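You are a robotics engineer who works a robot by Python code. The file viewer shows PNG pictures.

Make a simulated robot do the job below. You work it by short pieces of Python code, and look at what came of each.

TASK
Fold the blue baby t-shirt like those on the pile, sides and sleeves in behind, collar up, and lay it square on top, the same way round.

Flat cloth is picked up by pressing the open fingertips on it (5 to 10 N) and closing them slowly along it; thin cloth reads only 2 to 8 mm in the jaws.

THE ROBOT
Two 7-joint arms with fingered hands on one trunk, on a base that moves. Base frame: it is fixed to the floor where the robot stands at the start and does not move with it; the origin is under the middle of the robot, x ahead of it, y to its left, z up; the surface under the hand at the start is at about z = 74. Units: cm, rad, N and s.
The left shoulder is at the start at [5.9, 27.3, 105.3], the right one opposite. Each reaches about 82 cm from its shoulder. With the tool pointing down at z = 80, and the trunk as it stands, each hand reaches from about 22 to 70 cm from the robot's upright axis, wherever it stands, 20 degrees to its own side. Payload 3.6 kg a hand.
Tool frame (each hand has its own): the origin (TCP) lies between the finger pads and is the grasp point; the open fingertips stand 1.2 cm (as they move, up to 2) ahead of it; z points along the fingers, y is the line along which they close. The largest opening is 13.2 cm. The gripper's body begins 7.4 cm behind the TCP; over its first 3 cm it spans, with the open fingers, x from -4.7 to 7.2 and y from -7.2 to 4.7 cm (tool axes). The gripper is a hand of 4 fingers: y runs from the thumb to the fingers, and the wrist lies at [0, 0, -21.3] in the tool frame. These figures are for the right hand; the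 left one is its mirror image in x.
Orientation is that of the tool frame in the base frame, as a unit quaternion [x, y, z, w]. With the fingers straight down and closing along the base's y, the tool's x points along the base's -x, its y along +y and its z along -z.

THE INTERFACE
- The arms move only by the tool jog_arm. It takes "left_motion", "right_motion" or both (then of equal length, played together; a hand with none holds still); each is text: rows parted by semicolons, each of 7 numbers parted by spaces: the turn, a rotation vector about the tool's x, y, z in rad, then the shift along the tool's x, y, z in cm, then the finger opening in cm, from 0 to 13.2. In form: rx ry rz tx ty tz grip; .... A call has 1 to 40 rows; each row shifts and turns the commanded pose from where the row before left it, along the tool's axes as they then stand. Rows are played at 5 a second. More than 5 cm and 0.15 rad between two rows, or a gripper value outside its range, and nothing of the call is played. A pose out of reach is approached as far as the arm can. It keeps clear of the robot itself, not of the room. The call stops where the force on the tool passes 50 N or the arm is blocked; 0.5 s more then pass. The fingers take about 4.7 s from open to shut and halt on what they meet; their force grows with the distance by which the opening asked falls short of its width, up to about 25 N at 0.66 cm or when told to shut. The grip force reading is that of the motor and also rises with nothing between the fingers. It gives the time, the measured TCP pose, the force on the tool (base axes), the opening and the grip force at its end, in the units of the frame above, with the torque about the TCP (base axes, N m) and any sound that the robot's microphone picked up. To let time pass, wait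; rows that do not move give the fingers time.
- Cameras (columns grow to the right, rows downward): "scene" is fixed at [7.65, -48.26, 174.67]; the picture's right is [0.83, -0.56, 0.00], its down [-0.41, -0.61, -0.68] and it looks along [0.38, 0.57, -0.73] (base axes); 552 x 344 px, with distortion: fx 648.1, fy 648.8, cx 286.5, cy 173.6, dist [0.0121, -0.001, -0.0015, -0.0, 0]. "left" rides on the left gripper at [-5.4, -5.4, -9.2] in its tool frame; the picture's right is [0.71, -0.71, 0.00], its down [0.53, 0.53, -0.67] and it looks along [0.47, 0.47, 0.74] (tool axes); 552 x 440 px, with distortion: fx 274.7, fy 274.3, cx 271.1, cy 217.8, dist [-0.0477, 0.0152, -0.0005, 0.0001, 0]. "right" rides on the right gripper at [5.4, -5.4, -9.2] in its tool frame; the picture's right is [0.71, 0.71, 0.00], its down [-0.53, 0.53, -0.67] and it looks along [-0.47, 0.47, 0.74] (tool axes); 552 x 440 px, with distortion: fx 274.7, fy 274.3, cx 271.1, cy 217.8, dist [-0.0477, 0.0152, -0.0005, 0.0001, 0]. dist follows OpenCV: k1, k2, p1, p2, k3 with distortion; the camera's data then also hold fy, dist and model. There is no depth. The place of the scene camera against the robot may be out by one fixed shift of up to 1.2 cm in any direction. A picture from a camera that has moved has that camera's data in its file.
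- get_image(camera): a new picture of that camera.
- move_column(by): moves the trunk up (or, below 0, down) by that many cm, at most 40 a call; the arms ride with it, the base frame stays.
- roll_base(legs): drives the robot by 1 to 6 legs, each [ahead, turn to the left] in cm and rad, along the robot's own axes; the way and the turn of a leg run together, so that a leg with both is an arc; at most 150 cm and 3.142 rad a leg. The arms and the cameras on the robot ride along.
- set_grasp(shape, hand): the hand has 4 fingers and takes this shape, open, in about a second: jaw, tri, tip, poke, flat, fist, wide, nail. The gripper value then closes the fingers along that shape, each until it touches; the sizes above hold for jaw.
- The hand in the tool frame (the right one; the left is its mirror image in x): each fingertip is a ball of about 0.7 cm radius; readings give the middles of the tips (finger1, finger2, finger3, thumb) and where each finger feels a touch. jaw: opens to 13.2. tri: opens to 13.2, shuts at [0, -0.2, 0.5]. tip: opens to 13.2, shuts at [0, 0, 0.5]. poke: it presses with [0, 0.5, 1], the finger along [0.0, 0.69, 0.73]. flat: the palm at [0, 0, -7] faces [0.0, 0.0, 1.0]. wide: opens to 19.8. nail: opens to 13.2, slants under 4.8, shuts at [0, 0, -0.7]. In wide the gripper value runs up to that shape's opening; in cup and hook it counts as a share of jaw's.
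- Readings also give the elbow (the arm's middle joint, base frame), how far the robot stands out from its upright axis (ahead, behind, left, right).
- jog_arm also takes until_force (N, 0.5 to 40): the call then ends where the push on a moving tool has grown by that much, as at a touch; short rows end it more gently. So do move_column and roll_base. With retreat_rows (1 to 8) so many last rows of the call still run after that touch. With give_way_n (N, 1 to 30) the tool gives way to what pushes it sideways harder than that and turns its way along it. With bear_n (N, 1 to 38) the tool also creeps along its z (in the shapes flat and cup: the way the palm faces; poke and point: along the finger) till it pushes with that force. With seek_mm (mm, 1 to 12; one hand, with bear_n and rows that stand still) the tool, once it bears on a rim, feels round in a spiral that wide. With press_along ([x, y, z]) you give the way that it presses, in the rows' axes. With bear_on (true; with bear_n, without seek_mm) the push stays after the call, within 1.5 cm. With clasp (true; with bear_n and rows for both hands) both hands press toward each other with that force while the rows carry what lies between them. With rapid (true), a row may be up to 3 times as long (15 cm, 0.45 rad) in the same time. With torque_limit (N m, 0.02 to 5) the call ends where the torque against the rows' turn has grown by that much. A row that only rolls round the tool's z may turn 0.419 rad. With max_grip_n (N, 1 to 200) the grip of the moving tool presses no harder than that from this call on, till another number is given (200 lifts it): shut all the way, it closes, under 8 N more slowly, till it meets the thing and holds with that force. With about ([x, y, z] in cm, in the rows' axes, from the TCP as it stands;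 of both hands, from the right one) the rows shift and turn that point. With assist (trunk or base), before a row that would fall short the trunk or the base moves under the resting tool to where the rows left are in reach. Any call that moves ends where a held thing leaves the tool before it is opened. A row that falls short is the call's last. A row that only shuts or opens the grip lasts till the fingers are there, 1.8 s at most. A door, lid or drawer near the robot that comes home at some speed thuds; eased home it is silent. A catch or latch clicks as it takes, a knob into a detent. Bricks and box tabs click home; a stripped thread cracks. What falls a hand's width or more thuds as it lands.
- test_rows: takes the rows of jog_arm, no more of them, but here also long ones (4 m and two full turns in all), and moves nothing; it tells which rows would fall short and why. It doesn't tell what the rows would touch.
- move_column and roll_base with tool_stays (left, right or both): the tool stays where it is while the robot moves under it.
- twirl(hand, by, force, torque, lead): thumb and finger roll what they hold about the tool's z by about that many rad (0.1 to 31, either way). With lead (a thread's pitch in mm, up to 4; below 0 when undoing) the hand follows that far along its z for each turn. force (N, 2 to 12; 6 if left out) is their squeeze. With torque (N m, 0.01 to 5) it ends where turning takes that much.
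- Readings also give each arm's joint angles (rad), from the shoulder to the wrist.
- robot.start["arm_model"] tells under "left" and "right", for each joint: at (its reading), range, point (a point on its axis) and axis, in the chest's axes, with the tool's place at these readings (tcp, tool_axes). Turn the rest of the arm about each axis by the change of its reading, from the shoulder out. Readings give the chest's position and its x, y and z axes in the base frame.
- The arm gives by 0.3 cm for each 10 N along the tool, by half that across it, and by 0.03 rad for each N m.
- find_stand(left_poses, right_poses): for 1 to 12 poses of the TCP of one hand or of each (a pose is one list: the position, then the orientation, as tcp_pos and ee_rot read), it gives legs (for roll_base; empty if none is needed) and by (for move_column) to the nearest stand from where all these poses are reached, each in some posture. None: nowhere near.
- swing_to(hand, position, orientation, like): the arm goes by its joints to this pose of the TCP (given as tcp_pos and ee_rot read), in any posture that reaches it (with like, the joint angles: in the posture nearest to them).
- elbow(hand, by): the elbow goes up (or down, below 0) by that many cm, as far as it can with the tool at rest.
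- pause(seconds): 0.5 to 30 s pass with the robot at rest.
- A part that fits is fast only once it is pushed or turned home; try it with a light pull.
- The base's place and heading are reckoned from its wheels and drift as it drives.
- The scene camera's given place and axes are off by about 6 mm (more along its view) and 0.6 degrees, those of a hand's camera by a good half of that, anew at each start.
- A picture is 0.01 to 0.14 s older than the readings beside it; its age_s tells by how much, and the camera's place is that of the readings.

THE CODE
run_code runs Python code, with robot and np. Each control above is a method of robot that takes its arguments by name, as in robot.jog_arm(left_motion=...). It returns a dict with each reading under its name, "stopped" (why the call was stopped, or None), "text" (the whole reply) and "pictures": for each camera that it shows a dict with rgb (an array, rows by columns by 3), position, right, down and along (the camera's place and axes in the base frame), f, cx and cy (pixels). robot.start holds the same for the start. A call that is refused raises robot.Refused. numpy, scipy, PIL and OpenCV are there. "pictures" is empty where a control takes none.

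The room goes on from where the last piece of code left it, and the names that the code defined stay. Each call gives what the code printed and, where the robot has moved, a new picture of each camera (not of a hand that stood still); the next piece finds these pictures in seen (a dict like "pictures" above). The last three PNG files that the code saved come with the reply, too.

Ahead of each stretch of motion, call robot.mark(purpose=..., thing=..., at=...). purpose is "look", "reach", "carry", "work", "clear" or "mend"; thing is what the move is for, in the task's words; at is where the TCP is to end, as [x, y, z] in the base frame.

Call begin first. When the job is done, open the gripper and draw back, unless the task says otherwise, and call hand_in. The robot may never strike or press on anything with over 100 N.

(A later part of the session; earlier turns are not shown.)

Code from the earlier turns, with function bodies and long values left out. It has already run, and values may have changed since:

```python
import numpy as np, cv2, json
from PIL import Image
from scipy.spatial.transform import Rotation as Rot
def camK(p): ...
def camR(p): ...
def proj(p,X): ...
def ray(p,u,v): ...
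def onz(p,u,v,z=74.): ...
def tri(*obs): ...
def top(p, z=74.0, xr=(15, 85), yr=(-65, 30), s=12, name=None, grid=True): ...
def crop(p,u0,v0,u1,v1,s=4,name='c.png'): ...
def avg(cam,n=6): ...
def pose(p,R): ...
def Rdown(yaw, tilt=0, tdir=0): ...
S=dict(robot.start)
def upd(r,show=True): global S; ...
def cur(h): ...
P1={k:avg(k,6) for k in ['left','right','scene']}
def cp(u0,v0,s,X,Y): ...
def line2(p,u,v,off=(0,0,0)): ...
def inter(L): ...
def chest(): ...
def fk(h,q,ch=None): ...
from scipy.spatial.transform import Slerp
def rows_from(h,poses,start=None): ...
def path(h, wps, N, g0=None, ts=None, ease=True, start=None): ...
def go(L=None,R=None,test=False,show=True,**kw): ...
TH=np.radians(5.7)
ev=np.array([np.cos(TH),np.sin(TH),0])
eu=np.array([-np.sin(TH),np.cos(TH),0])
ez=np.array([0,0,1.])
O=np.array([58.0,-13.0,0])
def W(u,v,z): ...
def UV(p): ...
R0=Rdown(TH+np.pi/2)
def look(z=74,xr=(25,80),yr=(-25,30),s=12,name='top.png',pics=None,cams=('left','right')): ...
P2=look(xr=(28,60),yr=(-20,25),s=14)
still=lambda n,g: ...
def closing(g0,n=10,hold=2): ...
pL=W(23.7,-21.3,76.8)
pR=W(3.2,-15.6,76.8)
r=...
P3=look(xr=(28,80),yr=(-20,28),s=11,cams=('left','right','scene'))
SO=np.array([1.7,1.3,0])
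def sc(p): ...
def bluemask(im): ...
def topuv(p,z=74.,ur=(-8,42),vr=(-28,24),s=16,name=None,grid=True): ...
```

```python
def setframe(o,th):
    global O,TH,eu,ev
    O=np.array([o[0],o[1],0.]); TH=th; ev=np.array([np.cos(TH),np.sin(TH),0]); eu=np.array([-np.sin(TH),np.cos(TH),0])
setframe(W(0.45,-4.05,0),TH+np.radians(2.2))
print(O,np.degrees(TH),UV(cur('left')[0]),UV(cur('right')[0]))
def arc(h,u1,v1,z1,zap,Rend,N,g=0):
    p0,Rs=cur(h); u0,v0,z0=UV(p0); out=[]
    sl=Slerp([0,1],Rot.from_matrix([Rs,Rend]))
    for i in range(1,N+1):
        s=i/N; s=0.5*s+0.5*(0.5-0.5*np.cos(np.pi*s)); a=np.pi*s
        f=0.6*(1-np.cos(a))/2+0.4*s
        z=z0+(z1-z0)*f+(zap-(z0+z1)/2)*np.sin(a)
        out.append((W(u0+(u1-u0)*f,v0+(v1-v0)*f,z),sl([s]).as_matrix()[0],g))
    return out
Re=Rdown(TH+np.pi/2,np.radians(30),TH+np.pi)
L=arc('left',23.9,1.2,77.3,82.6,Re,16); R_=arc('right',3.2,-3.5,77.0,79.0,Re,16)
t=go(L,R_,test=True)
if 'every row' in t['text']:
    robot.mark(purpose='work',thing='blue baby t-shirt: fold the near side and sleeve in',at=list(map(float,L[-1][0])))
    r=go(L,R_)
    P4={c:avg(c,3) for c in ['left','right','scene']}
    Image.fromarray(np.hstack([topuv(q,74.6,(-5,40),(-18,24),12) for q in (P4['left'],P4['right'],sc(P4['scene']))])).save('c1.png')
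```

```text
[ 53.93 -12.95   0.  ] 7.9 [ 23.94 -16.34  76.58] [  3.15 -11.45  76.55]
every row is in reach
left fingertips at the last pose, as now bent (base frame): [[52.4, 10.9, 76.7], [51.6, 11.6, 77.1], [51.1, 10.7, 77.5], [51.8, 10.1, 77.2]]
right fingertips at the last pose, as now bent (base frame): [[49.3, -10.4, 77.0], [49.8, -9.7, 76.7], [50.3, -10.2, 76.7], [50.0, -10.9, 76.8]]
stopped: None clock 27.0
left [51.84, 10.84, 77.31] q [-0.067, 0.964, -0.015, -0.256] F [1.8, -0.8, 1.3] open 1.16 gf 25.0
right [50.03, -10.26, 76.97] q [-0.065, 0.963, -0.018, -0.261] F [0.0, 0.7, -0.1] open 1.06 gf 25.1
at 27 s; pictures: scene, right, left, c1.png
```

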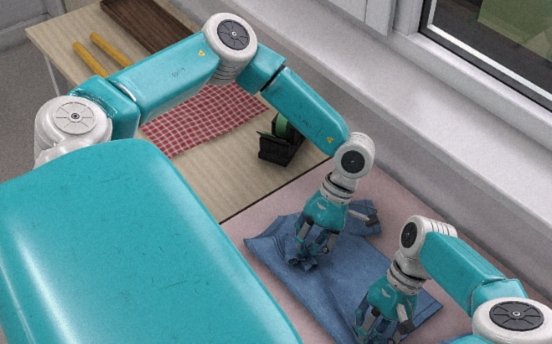

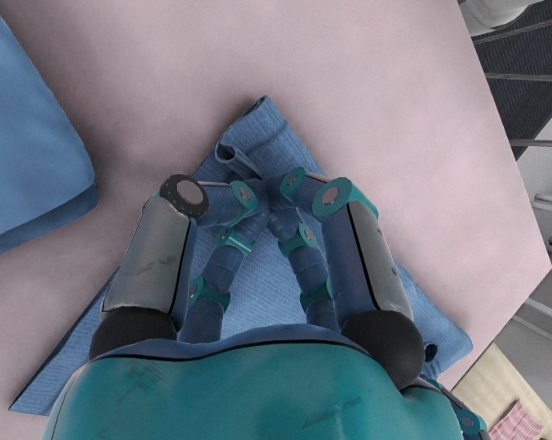

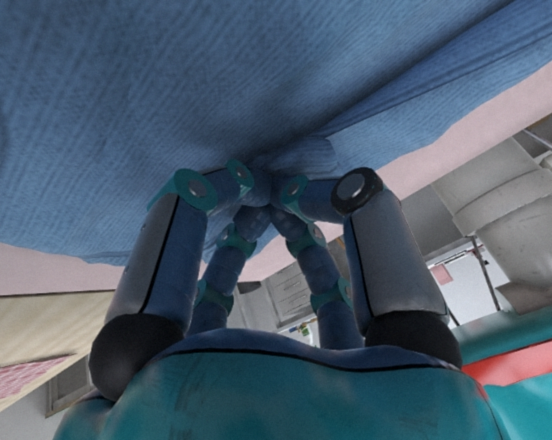

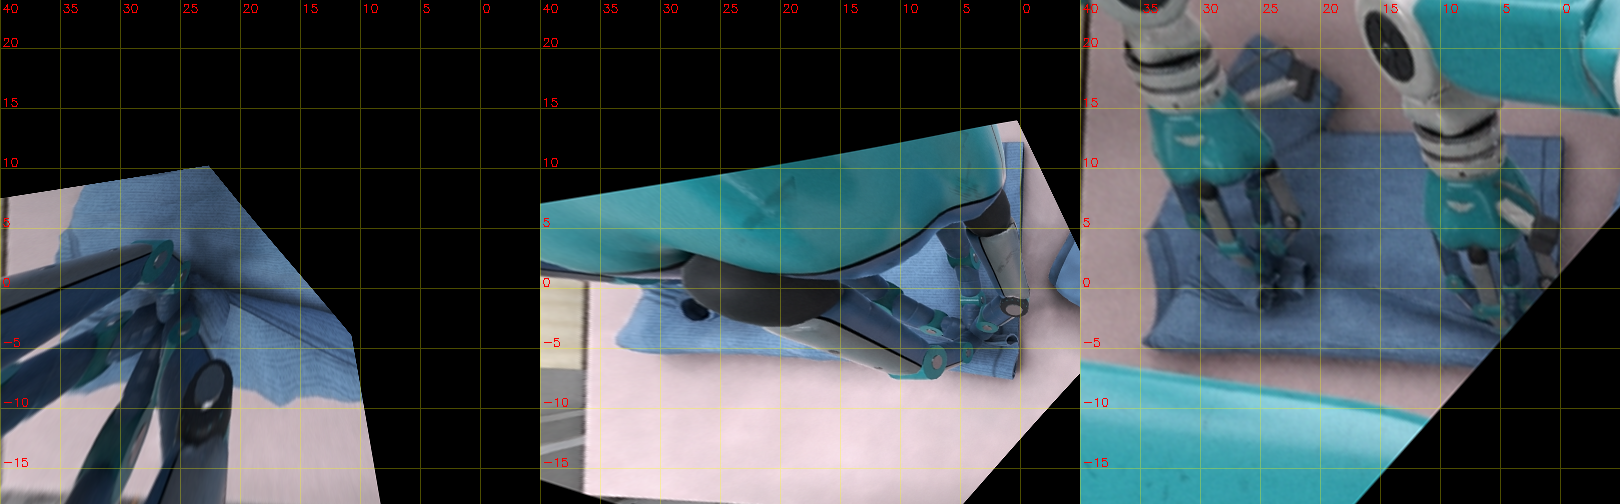

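```python
P4['scene']=avg('scene',8)
crop(P4['scene'],230,170,450,344,5,'c1.png')
crop(P4['right'],360,240,520,420,5,'c2.png')
print(UV(tri((sc(P4['scene']),244,241),(P4['right'],472,343))[0]))
```

```text
[34.31 -4.92 74.2 ]
at 27 s; pictures: c1.png, c2.png
```

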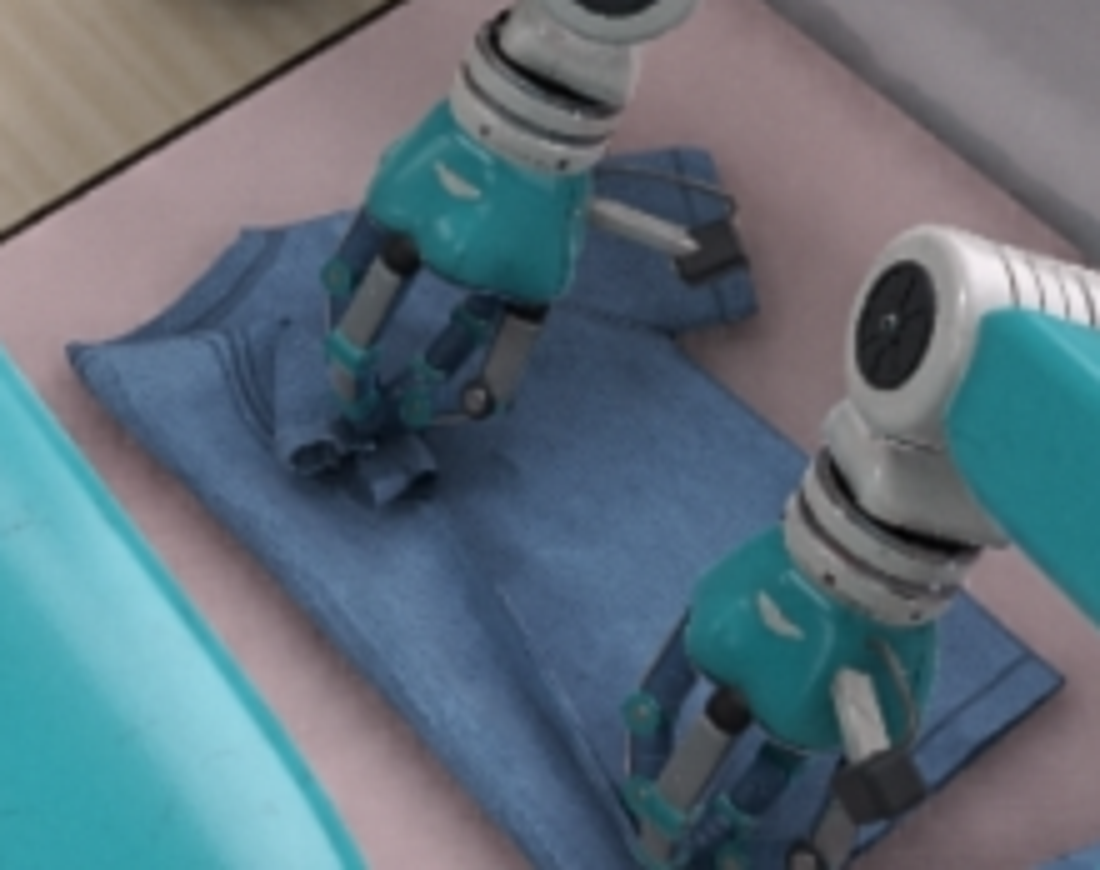

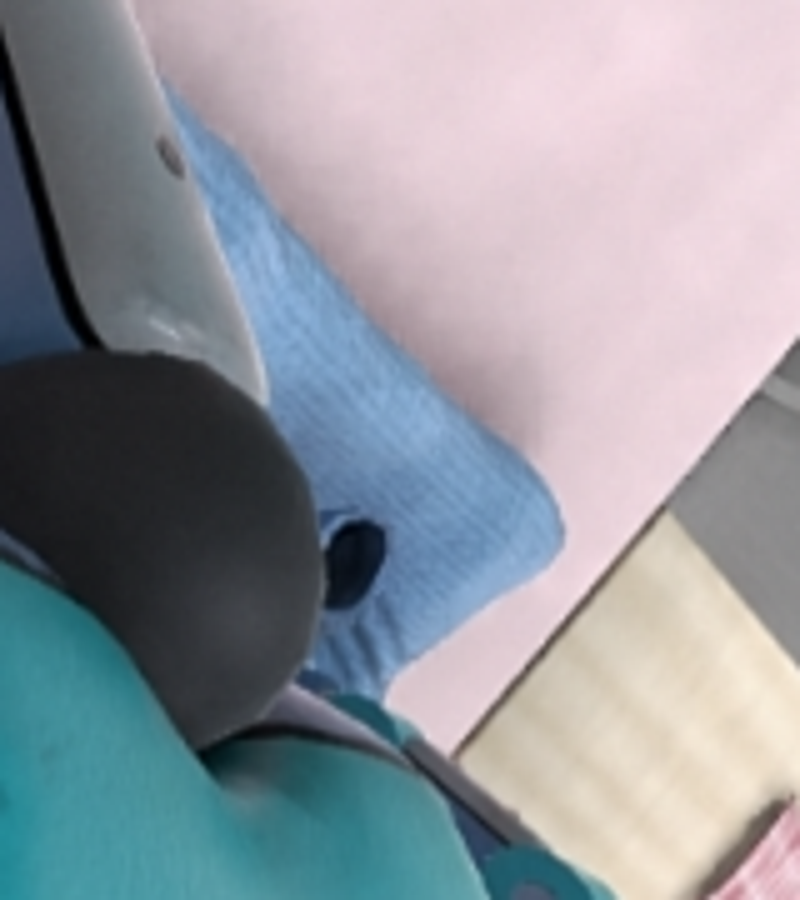

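```python
Re2=Rdown(TH+np.pi/2,np.radians(45),TH+np.pi)
L=path('left',[(W(23.9,-1.2,79.2),Rdown(TH+np.pi/2,np.radians(38),TH+np.pi),0),(W(23.9,-3.4,79.6),Re2,0)],8,g0=0)
R_=path('right',[(W(3.2,-4.1,77.3),Re,0)],8,g0=0)
t=go(L,R_,test=True)
def views(z=74.6,ur=(-5,40),vr=(-18,24),s=12,n=4,name='c1.png',cams=('left','right','scene')):
    Q={c:avg(c,n) for c in ['left','right','scene']}
    Image.fromarray(np.hstack([topuv(sc(Q[c]) if c=='scene' else Q[c],z,ur,vr,s) for c in cams])).save(name); return Q
if 'every row' in t['text']:
    robot.mark(purpose='work',thing='blue baby t-shirt: set the near fold on its line',at=list(map(float,L[-1][0])))
    r=go(L,R_)
    P5=views(); crop(P5['scene'],230,170,450,344,5,'c2.png')
```

```text
every row is in reach
left fingertips at the last pose, as now bent (base frame): [[47.6, 10.3, 78.9], [47.0, 11.0, 79.5], [46.7, 10.2, 79.9], [47.2, 9.6, 79.5]]
right fingertips at the last pose, as now bent (base frame): [[48.7, -10.5, 77.4], [49.2, -9.8, 77.1], [49.7, -10.3, 77.0], [49.4, -11.0, 77.1]]
stopped: None clock 29.1
left [47.31, 10.22, 79.68] q [-0.062, 0.922, -0.027, -0.381] F [2.9, -0.7, 1.3] open 1.16 gf 24.6
right [49.41, -10.4, 77.37] q [-0.066, 0.965, -0.018, -0.255] F [0.0, 0.0, -0.2] open 1.06 gf 24.9
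at 29 s; pictures: scene, right, left, c1.png, c2.png
```

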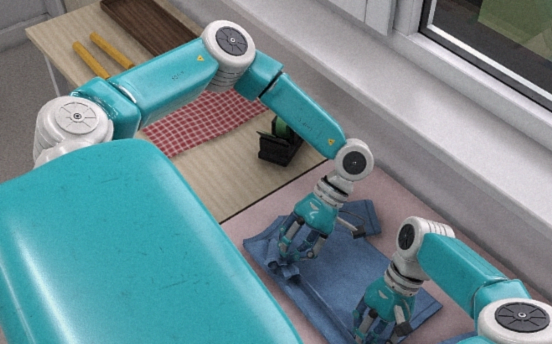

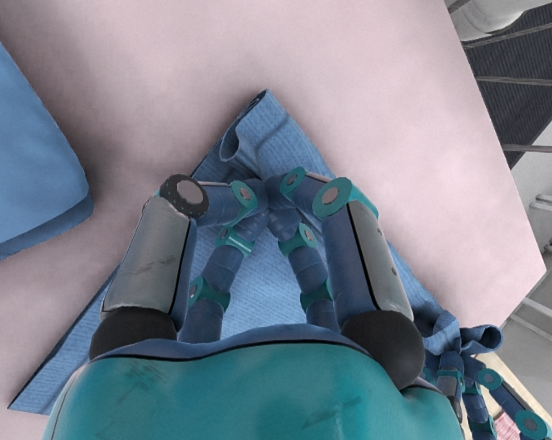

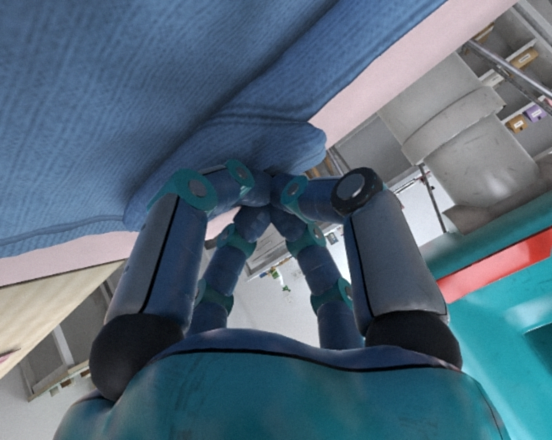

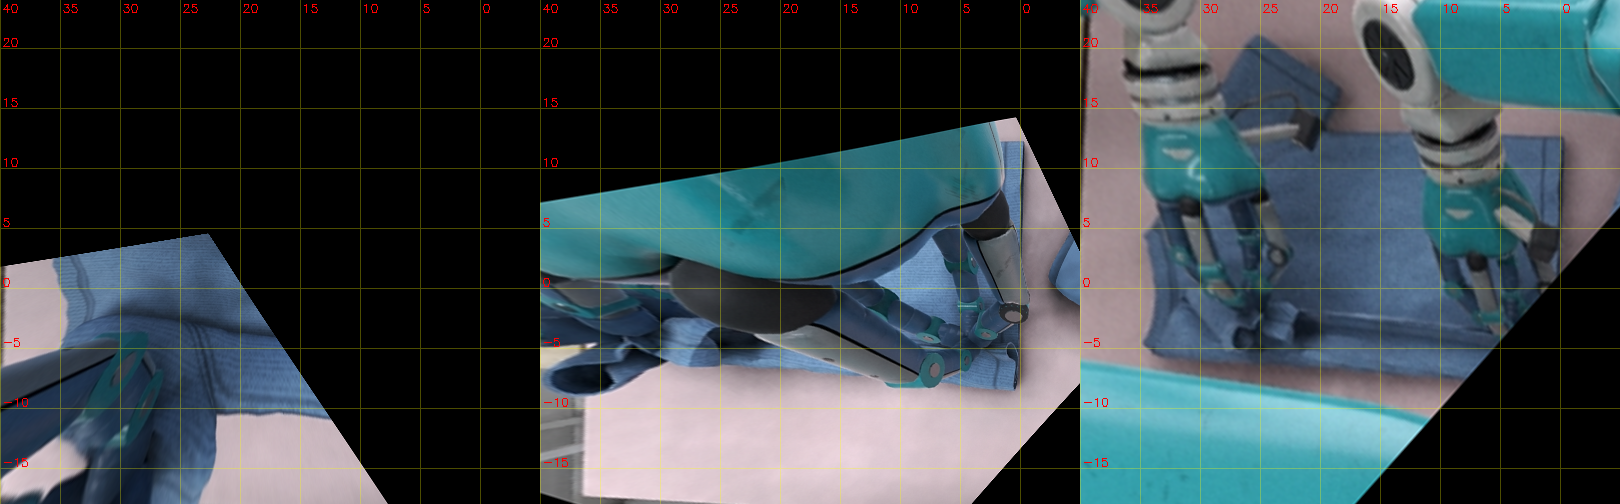

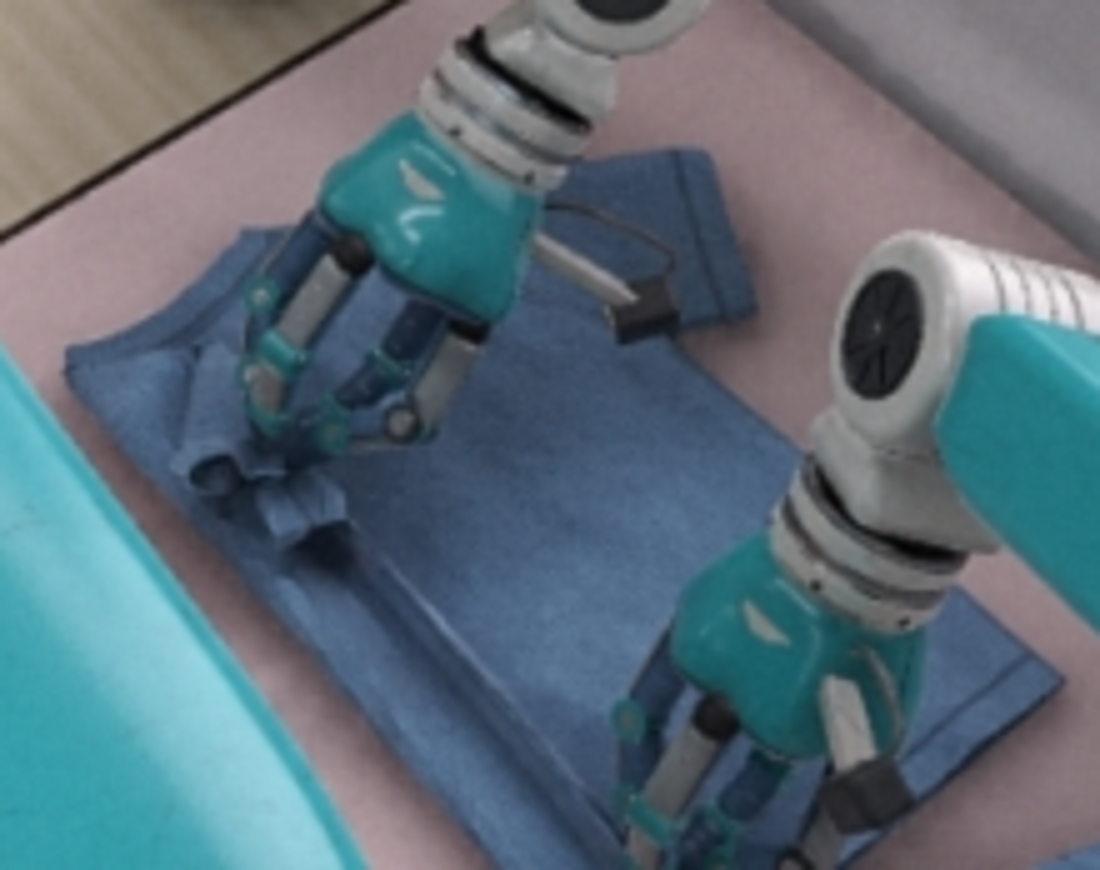

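```python
L=path('left',[(W(23.7,-6.0,82.2),Re2,0),(W(23.6,-9.3,83.0),Re2,0)],8,g0=0)
t=go(L,None,test=True)
if 'every row' in t['text']:
    robot.mark(purpose='mend',thing='blue baby t-shirt: set the near fold on its line',at=list(map(float,L[-1][0])))
    r=go(L,None)
    P5=views(); crop(P5['scene'],230,170,450,344,5,'c2.png')
```

```text
every row is in reach
left fingertips at the last pose, as now bent (base frame): [[41.8, 9.2, 82.2], [41.2, 9.9, 82.8], [40.9, 9.1, 83.3], [41.4, 8.5, 82.8]]
stopped: None clock 30.9
left [41.46, 9.17, 83.01] q [-0.064, 0.921, -0.023, -0.384] F [3.3, -0.8, 1.0] open 1.16 gf 25.5
right [49.45, -10.38, 77.38] q [-0.066, 0.965, -0.018, -0.255] F [-0.1, 0.3, -0.4] open 1.06 gf 24.7
at 31 s; pictures: scene, left, c1.png, c2.png
```

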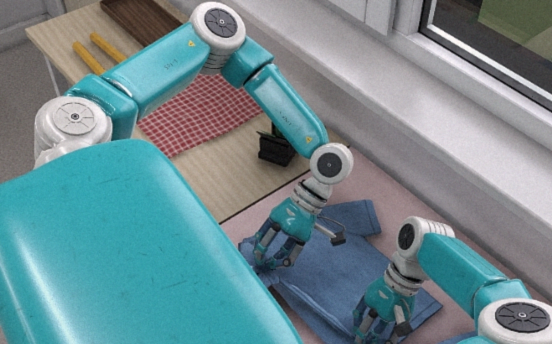

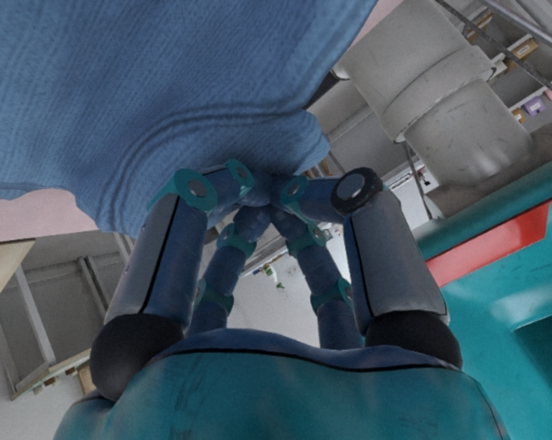

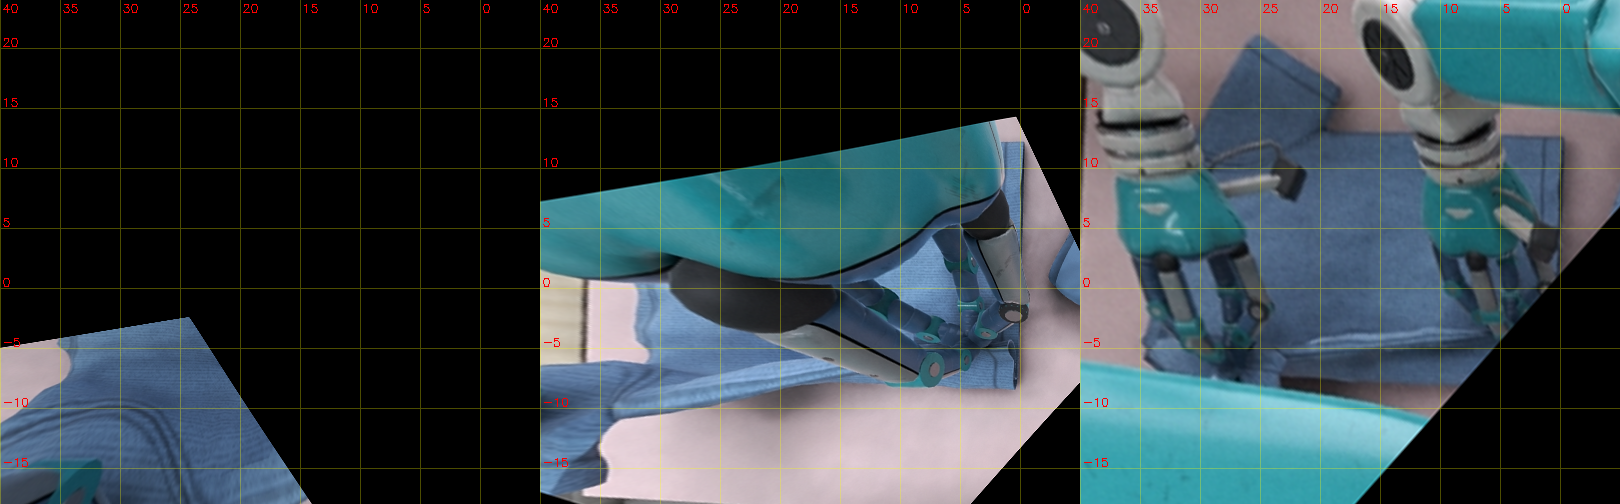

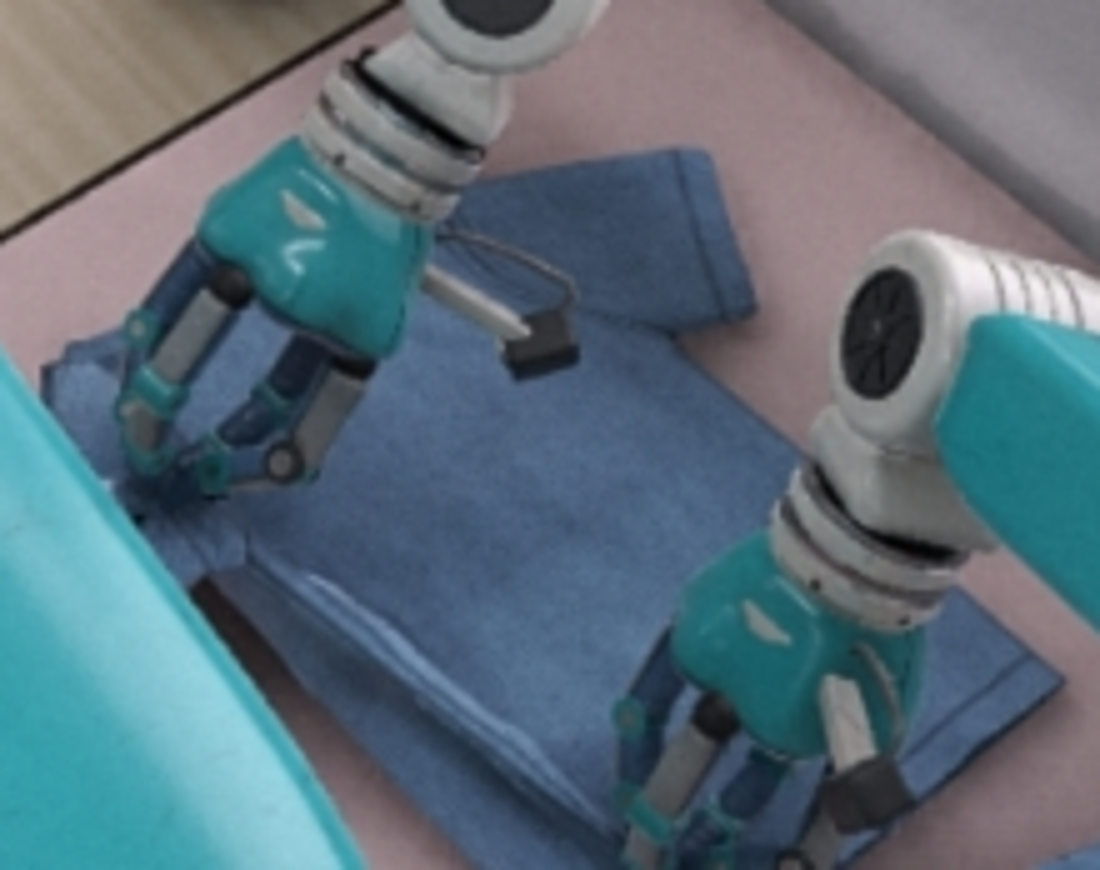

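```python
L=path('left',[(W(23.7,-6.3,81.0),Re2,0),(W(23.9,-3.2,77.9),Re2,0)],9,g0=0)
R_=path('right',[(W(3.2,-3.5,76.7),Re,0)],9,g0=0)
t=go(L,R_,test=True)
if 'every row' in t['text']:
    robot.mark(purpose='work',thing='blue baby t-shirt: fold the near side and sleeve in',at=list(map(float,L[-1][0])))
    r=go(L,R_)
    P5=views(); crop(P5['scene'],230,170,450,344,5,'c2.png')
```

```text
every row is in reach
left fingertips at the last pose, as now bent (base frame): [[47.8, 10.3, 77.1], [47.2, 11.0, 77.7], [46.9, 10.2, 78.1], [47.4, 9.6, 77.7]]
right fingertips at the last pose, as now bent (base frame): [[49.2, -10.3, 76.7], [49.8, -9.7, 76.4], [50.3, -10.2, 76.3], [50.0, -10.8, 76.4]]
stopped: None clock 33.3
left [47.47, 10.27, 77.88] q [-0.066, 0.922, -0.028, -0.381] F [3.1, -0.4, 1.0] open 1.16 gf 24.8
right [49.94, -10.26, 76.62] q [-0.066, 0.963, -0.018, -0.259] F [-0.2, 0.0, -0.1] open 1.06 gf 24.8
at 33 s; pictures: scene, right, left, c1.png, c2.png
```

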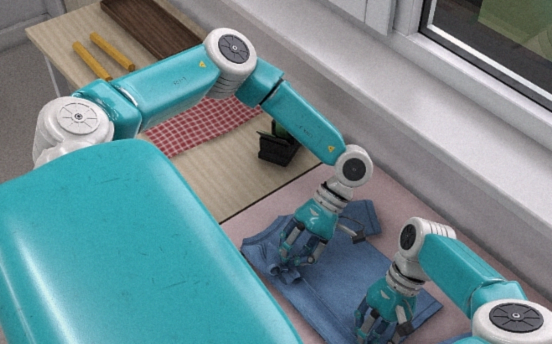

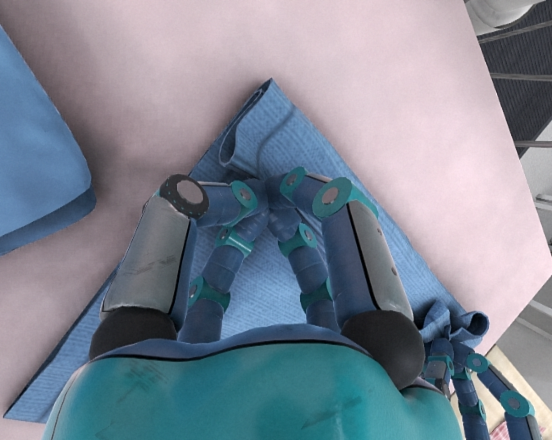

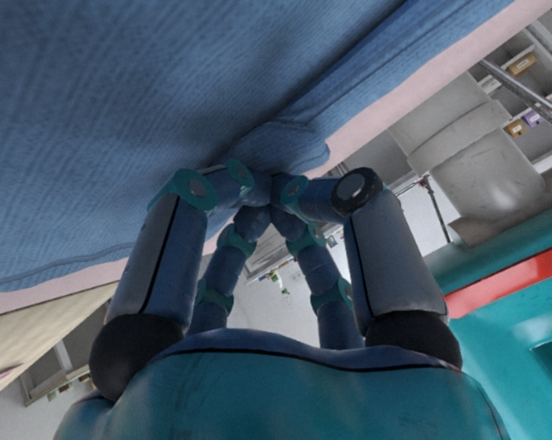

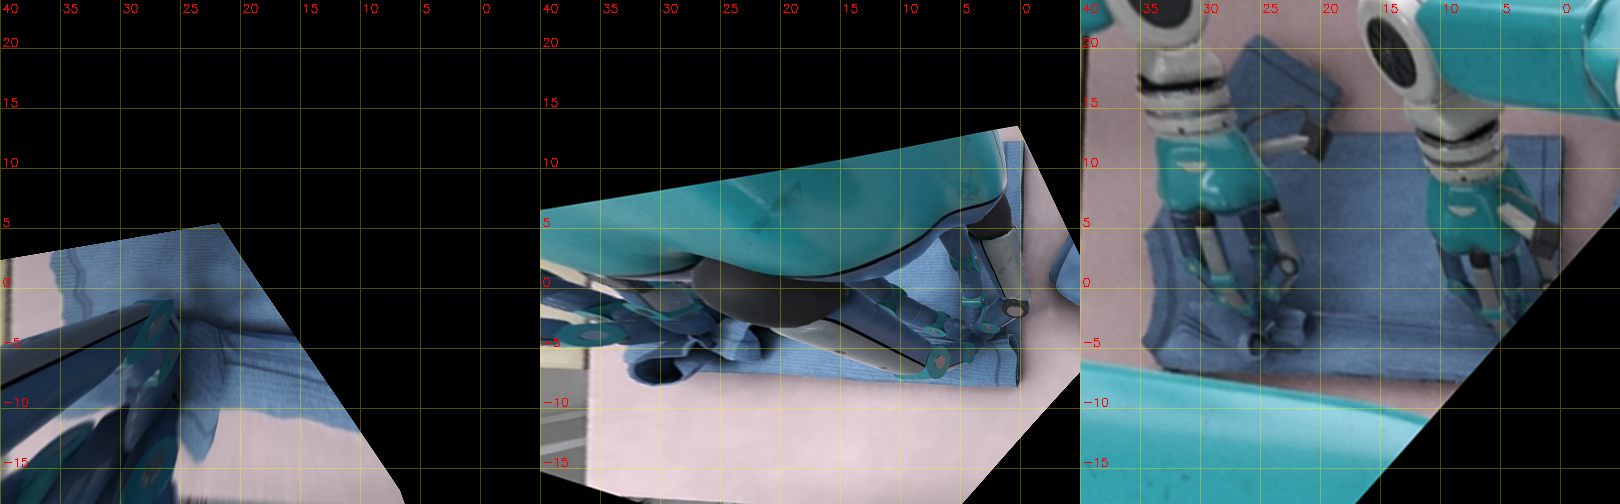

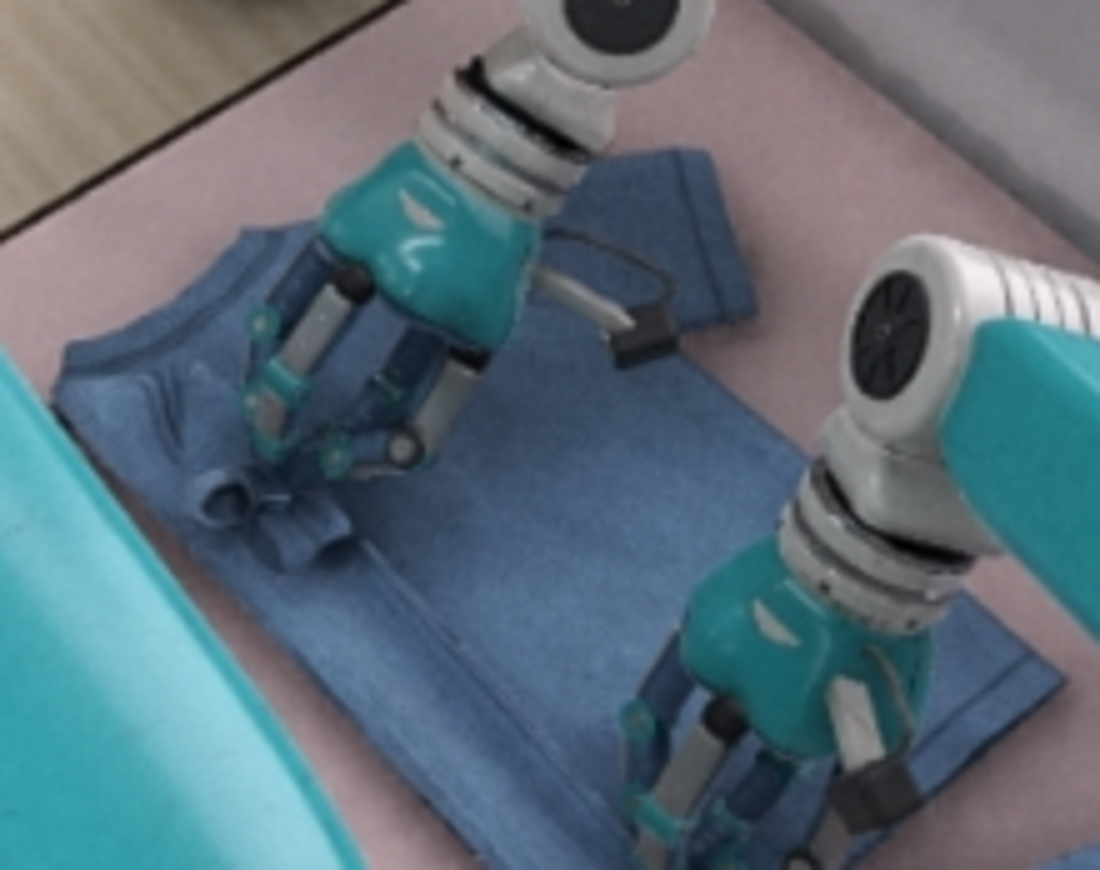

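```python
L=path('left',[(W(23.9,-2.9,78.2),Re2,3.0)],6,g0=0.6,ease=False)
robot.mark(purpose='work',thing='blue baby t-shirt: let the near sleeve go',at=list(map(float,L[-1][0])))
r=go(L,None)
P6=views(); crop(P6['scene'],230,170,450,344,5,'c2.png')
```

```text
stopped: None clock 34.8
left [47.78, 10.3, 78.11] q [-0.062, 0.922, -0.026, -0.381] F [2.5, -0.6, 1.1] open 3.06 gf 0.1
right [49.95, -10.27, 76.63] q [-0.066, 0.963, -0.018, -0.259] F [-0.4, 0.2, 0.0] open 1.06 gf 24.7
at 35 s; pictures: scene, left, c1.png, c2.png
```

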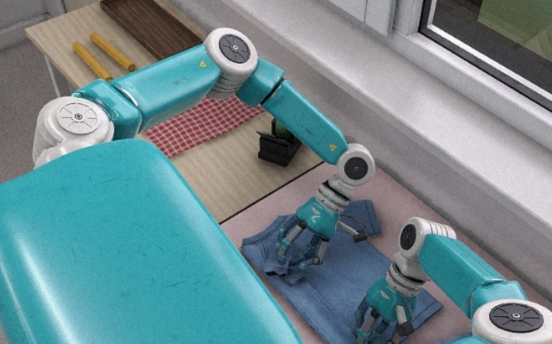

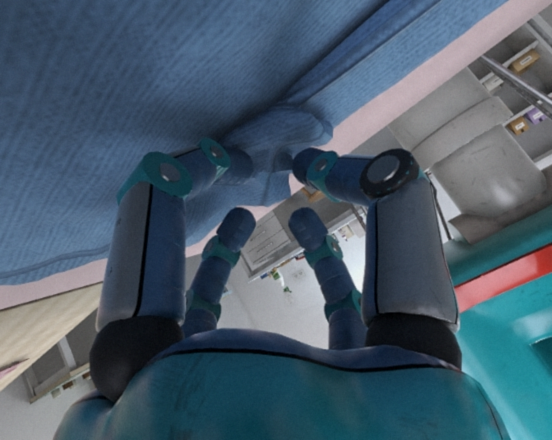

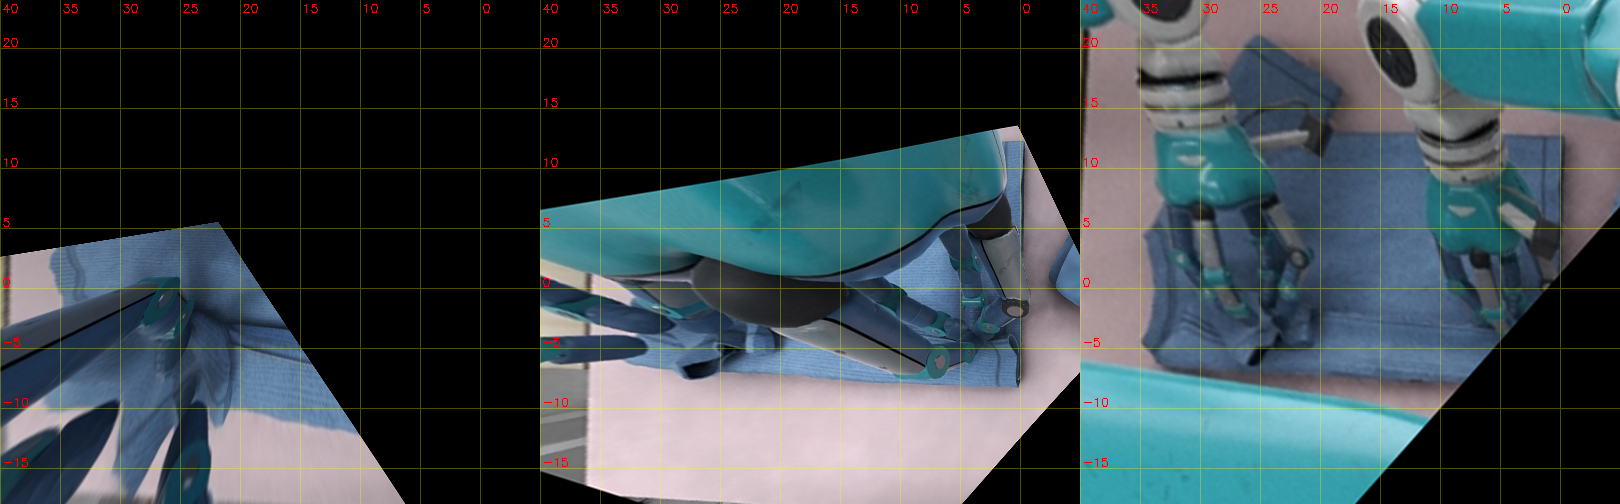

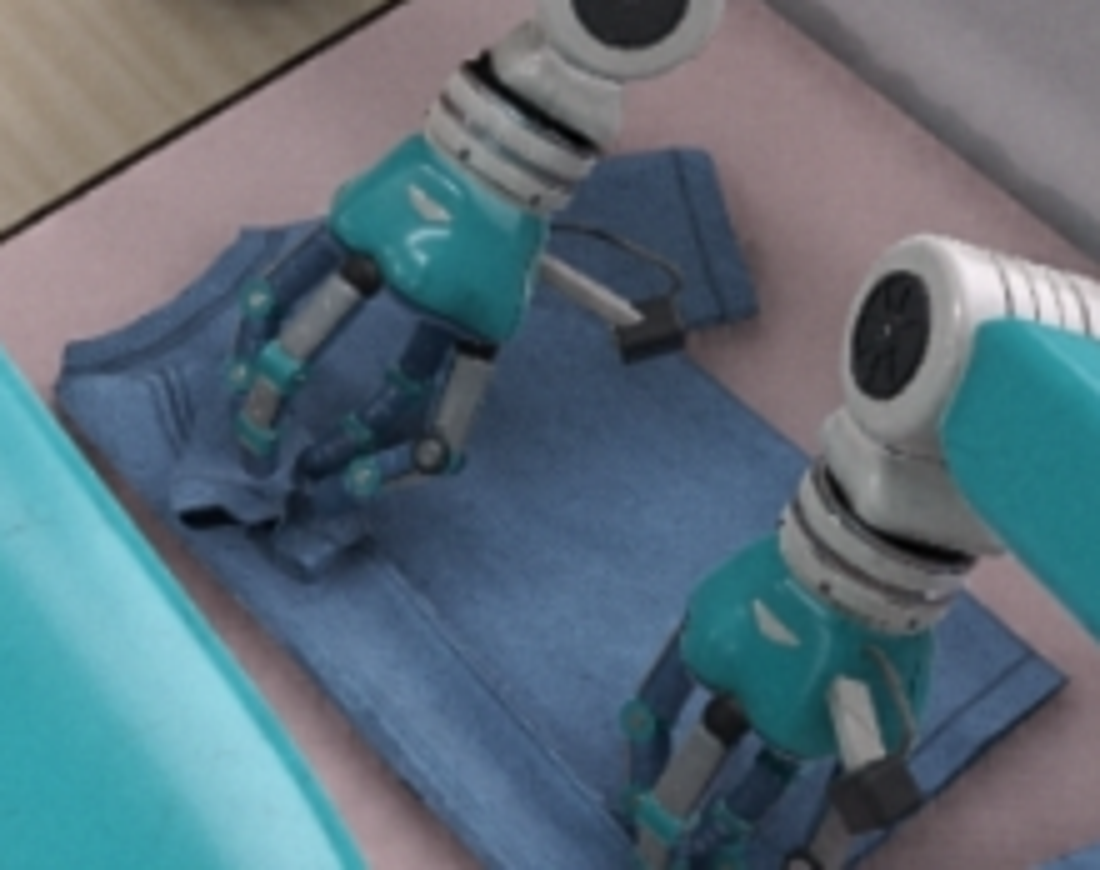

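```python
crop(P6['right'],390,260,530,400,6,'c1.png')
crop(P6['left'],180,60,400,260,4,'c2.png')
```

```text
at 35 s; pictures: c1.png, c2.png
```

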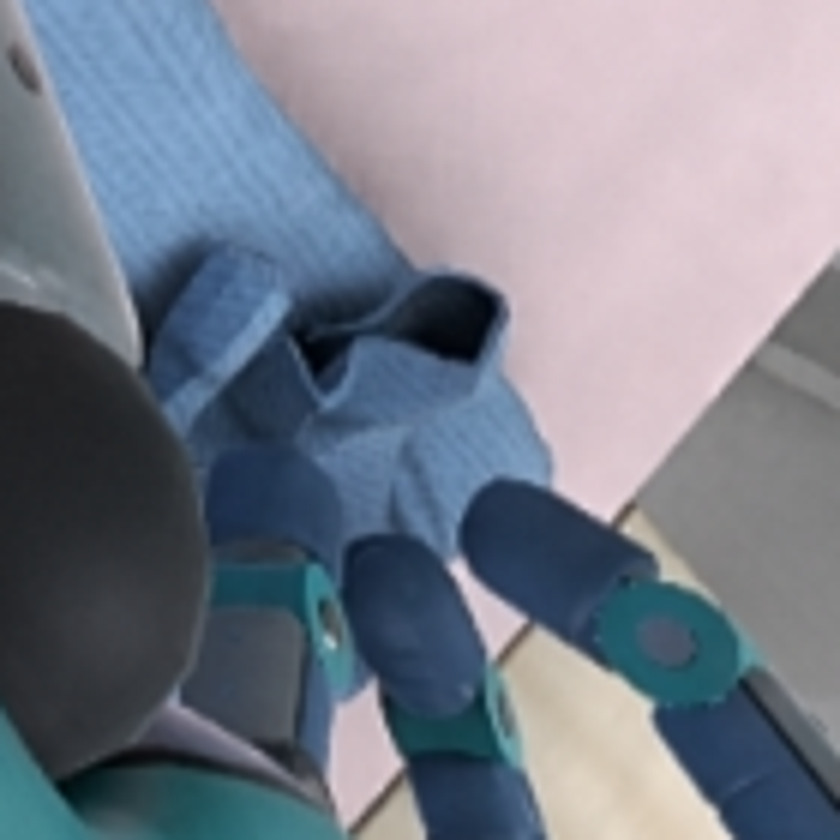

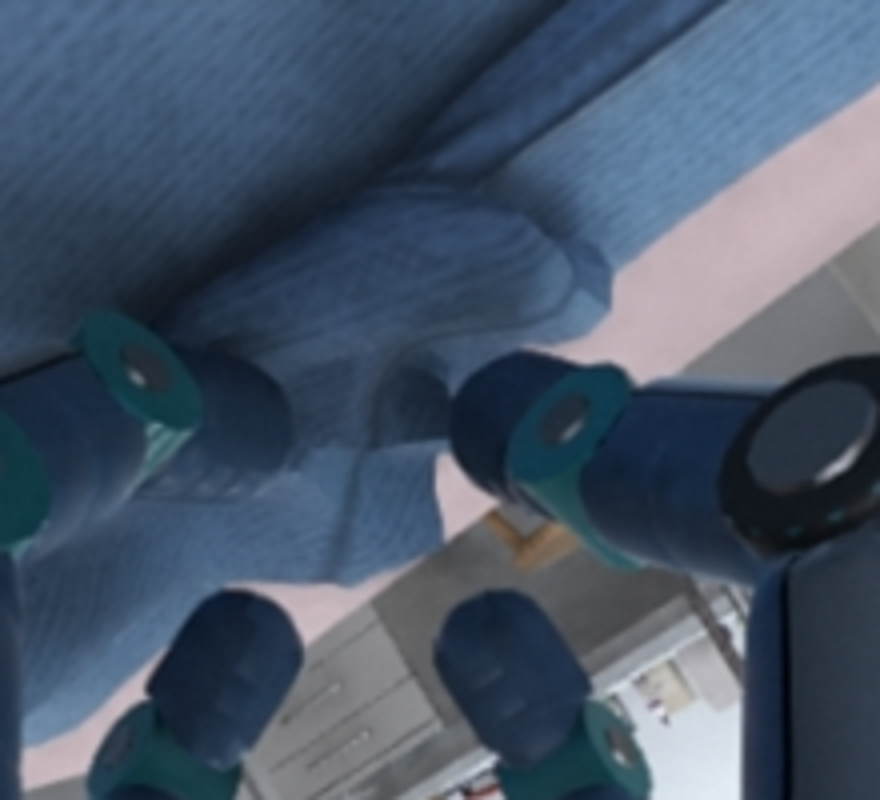

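```python
s_=sc(P6['scene'])
for nm,a,b,c in [('up',(495,300),(441,535),(183,515)),('low',(225,245),(608,300),(305,578)),('mid',(322,412),(380,445),(285,490))]:
    o=[(P6['right'],*cp(390,260,6,*a)),(P6['left'],*cp(180,60,4,*b)),(s_,*cp(230,170,5,*c))]
    X,e=tri(*o); X2,e2=tri(o[0],o[2]); print(nm,UV(X),np.round(e,2),UV(X2),np.round(e2,2))
p,R=cur('left'); print([UV(p+R@np.array(f)) for f in S['left_fingertips']])
```

```text
up [24.55 -7.2  76.52] [0.66 0.49 0.25] [25.11 -7.02 75.73] [0.25 0.25]
low [20.14 -5.39 75.78] [0.82 0.73 0.14] [20.55 -5.14 74.81] [0.29 0.29]
mid [23.13 -4.02 76.25] [0.67 0.31 0.48] [23.19 -3.95 75.97] [0.55 0.55]
[array([23.83, -1.78, 76.25]), array([25.98, -3.18, 77.73]), array([23.84, -4.74, 79.22]), array([21.74, -3.28, 77.81])]
at 35 s; pictures: none, as the robot has not moved
```

```python
Rf=Rdown(TH+np.pi/2,np.radians(20),TH)
off=Rf@np.array([2.15,0,0.5])
B=lambda u,v,z: W(u,v,z)-off
Rm=Rdown(TH+np.pi/2,np.radians(15),TH+np.pi)
L1=path('left',[(W(23.5,-3.6,79.3),Rm,3.0),(B(22.8,-6.9,77.5),Rf,3.0)],11,g0=3.0,ts=[0,.45,1])
L2=path('left',[(B(22.8,-6.5,76.05),Rf,3.0),(B(22.9,-4.5,75.95),Rf,3.0),(B(23.1,0.5,75.95),Rf,3.0)],9,g0=3.0,start=L1[-1][:2])
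t=go(L1+L2,None,test=True)
if 'every row' in t['text']:
    robot.mark(purpose='work',thing='blue baby t-shirt: stroke the near sleeve flat',at=list(map(float,L2[-1][0])))
    r=go(L1+L2,None)
    P7=views(); crop(P7['scene'],230,170,450,344,5,'c2.png'); crop(P7['right'],390,260,530,400,6,'c3.png')
```

```text
every row is in reach
left fingertips at the last pose, as now bent (base frame): [[55.2, 10.6, 77.4], [52.9, 12.4, 76.7], [51.3, 10.0, 76.0], [53.5, 8.2, 76.7]]
stopped: None clock 39.1
left [53.09, 10.31, 77.17] q [-0.069, 0.983, 0.012, 0.171] F [-0.7, -0.6, -0.6] open 3.1 gf 0.1
right [50.01, -10.27, 76.66] q [-0.066, 0.963, -0.018, -0.259] F [-0.1, -0.1, 0.0] open 1.06 gf 25.0
at 39 s; pictures: scene, left, c1.png, c2.png, c3.png
```

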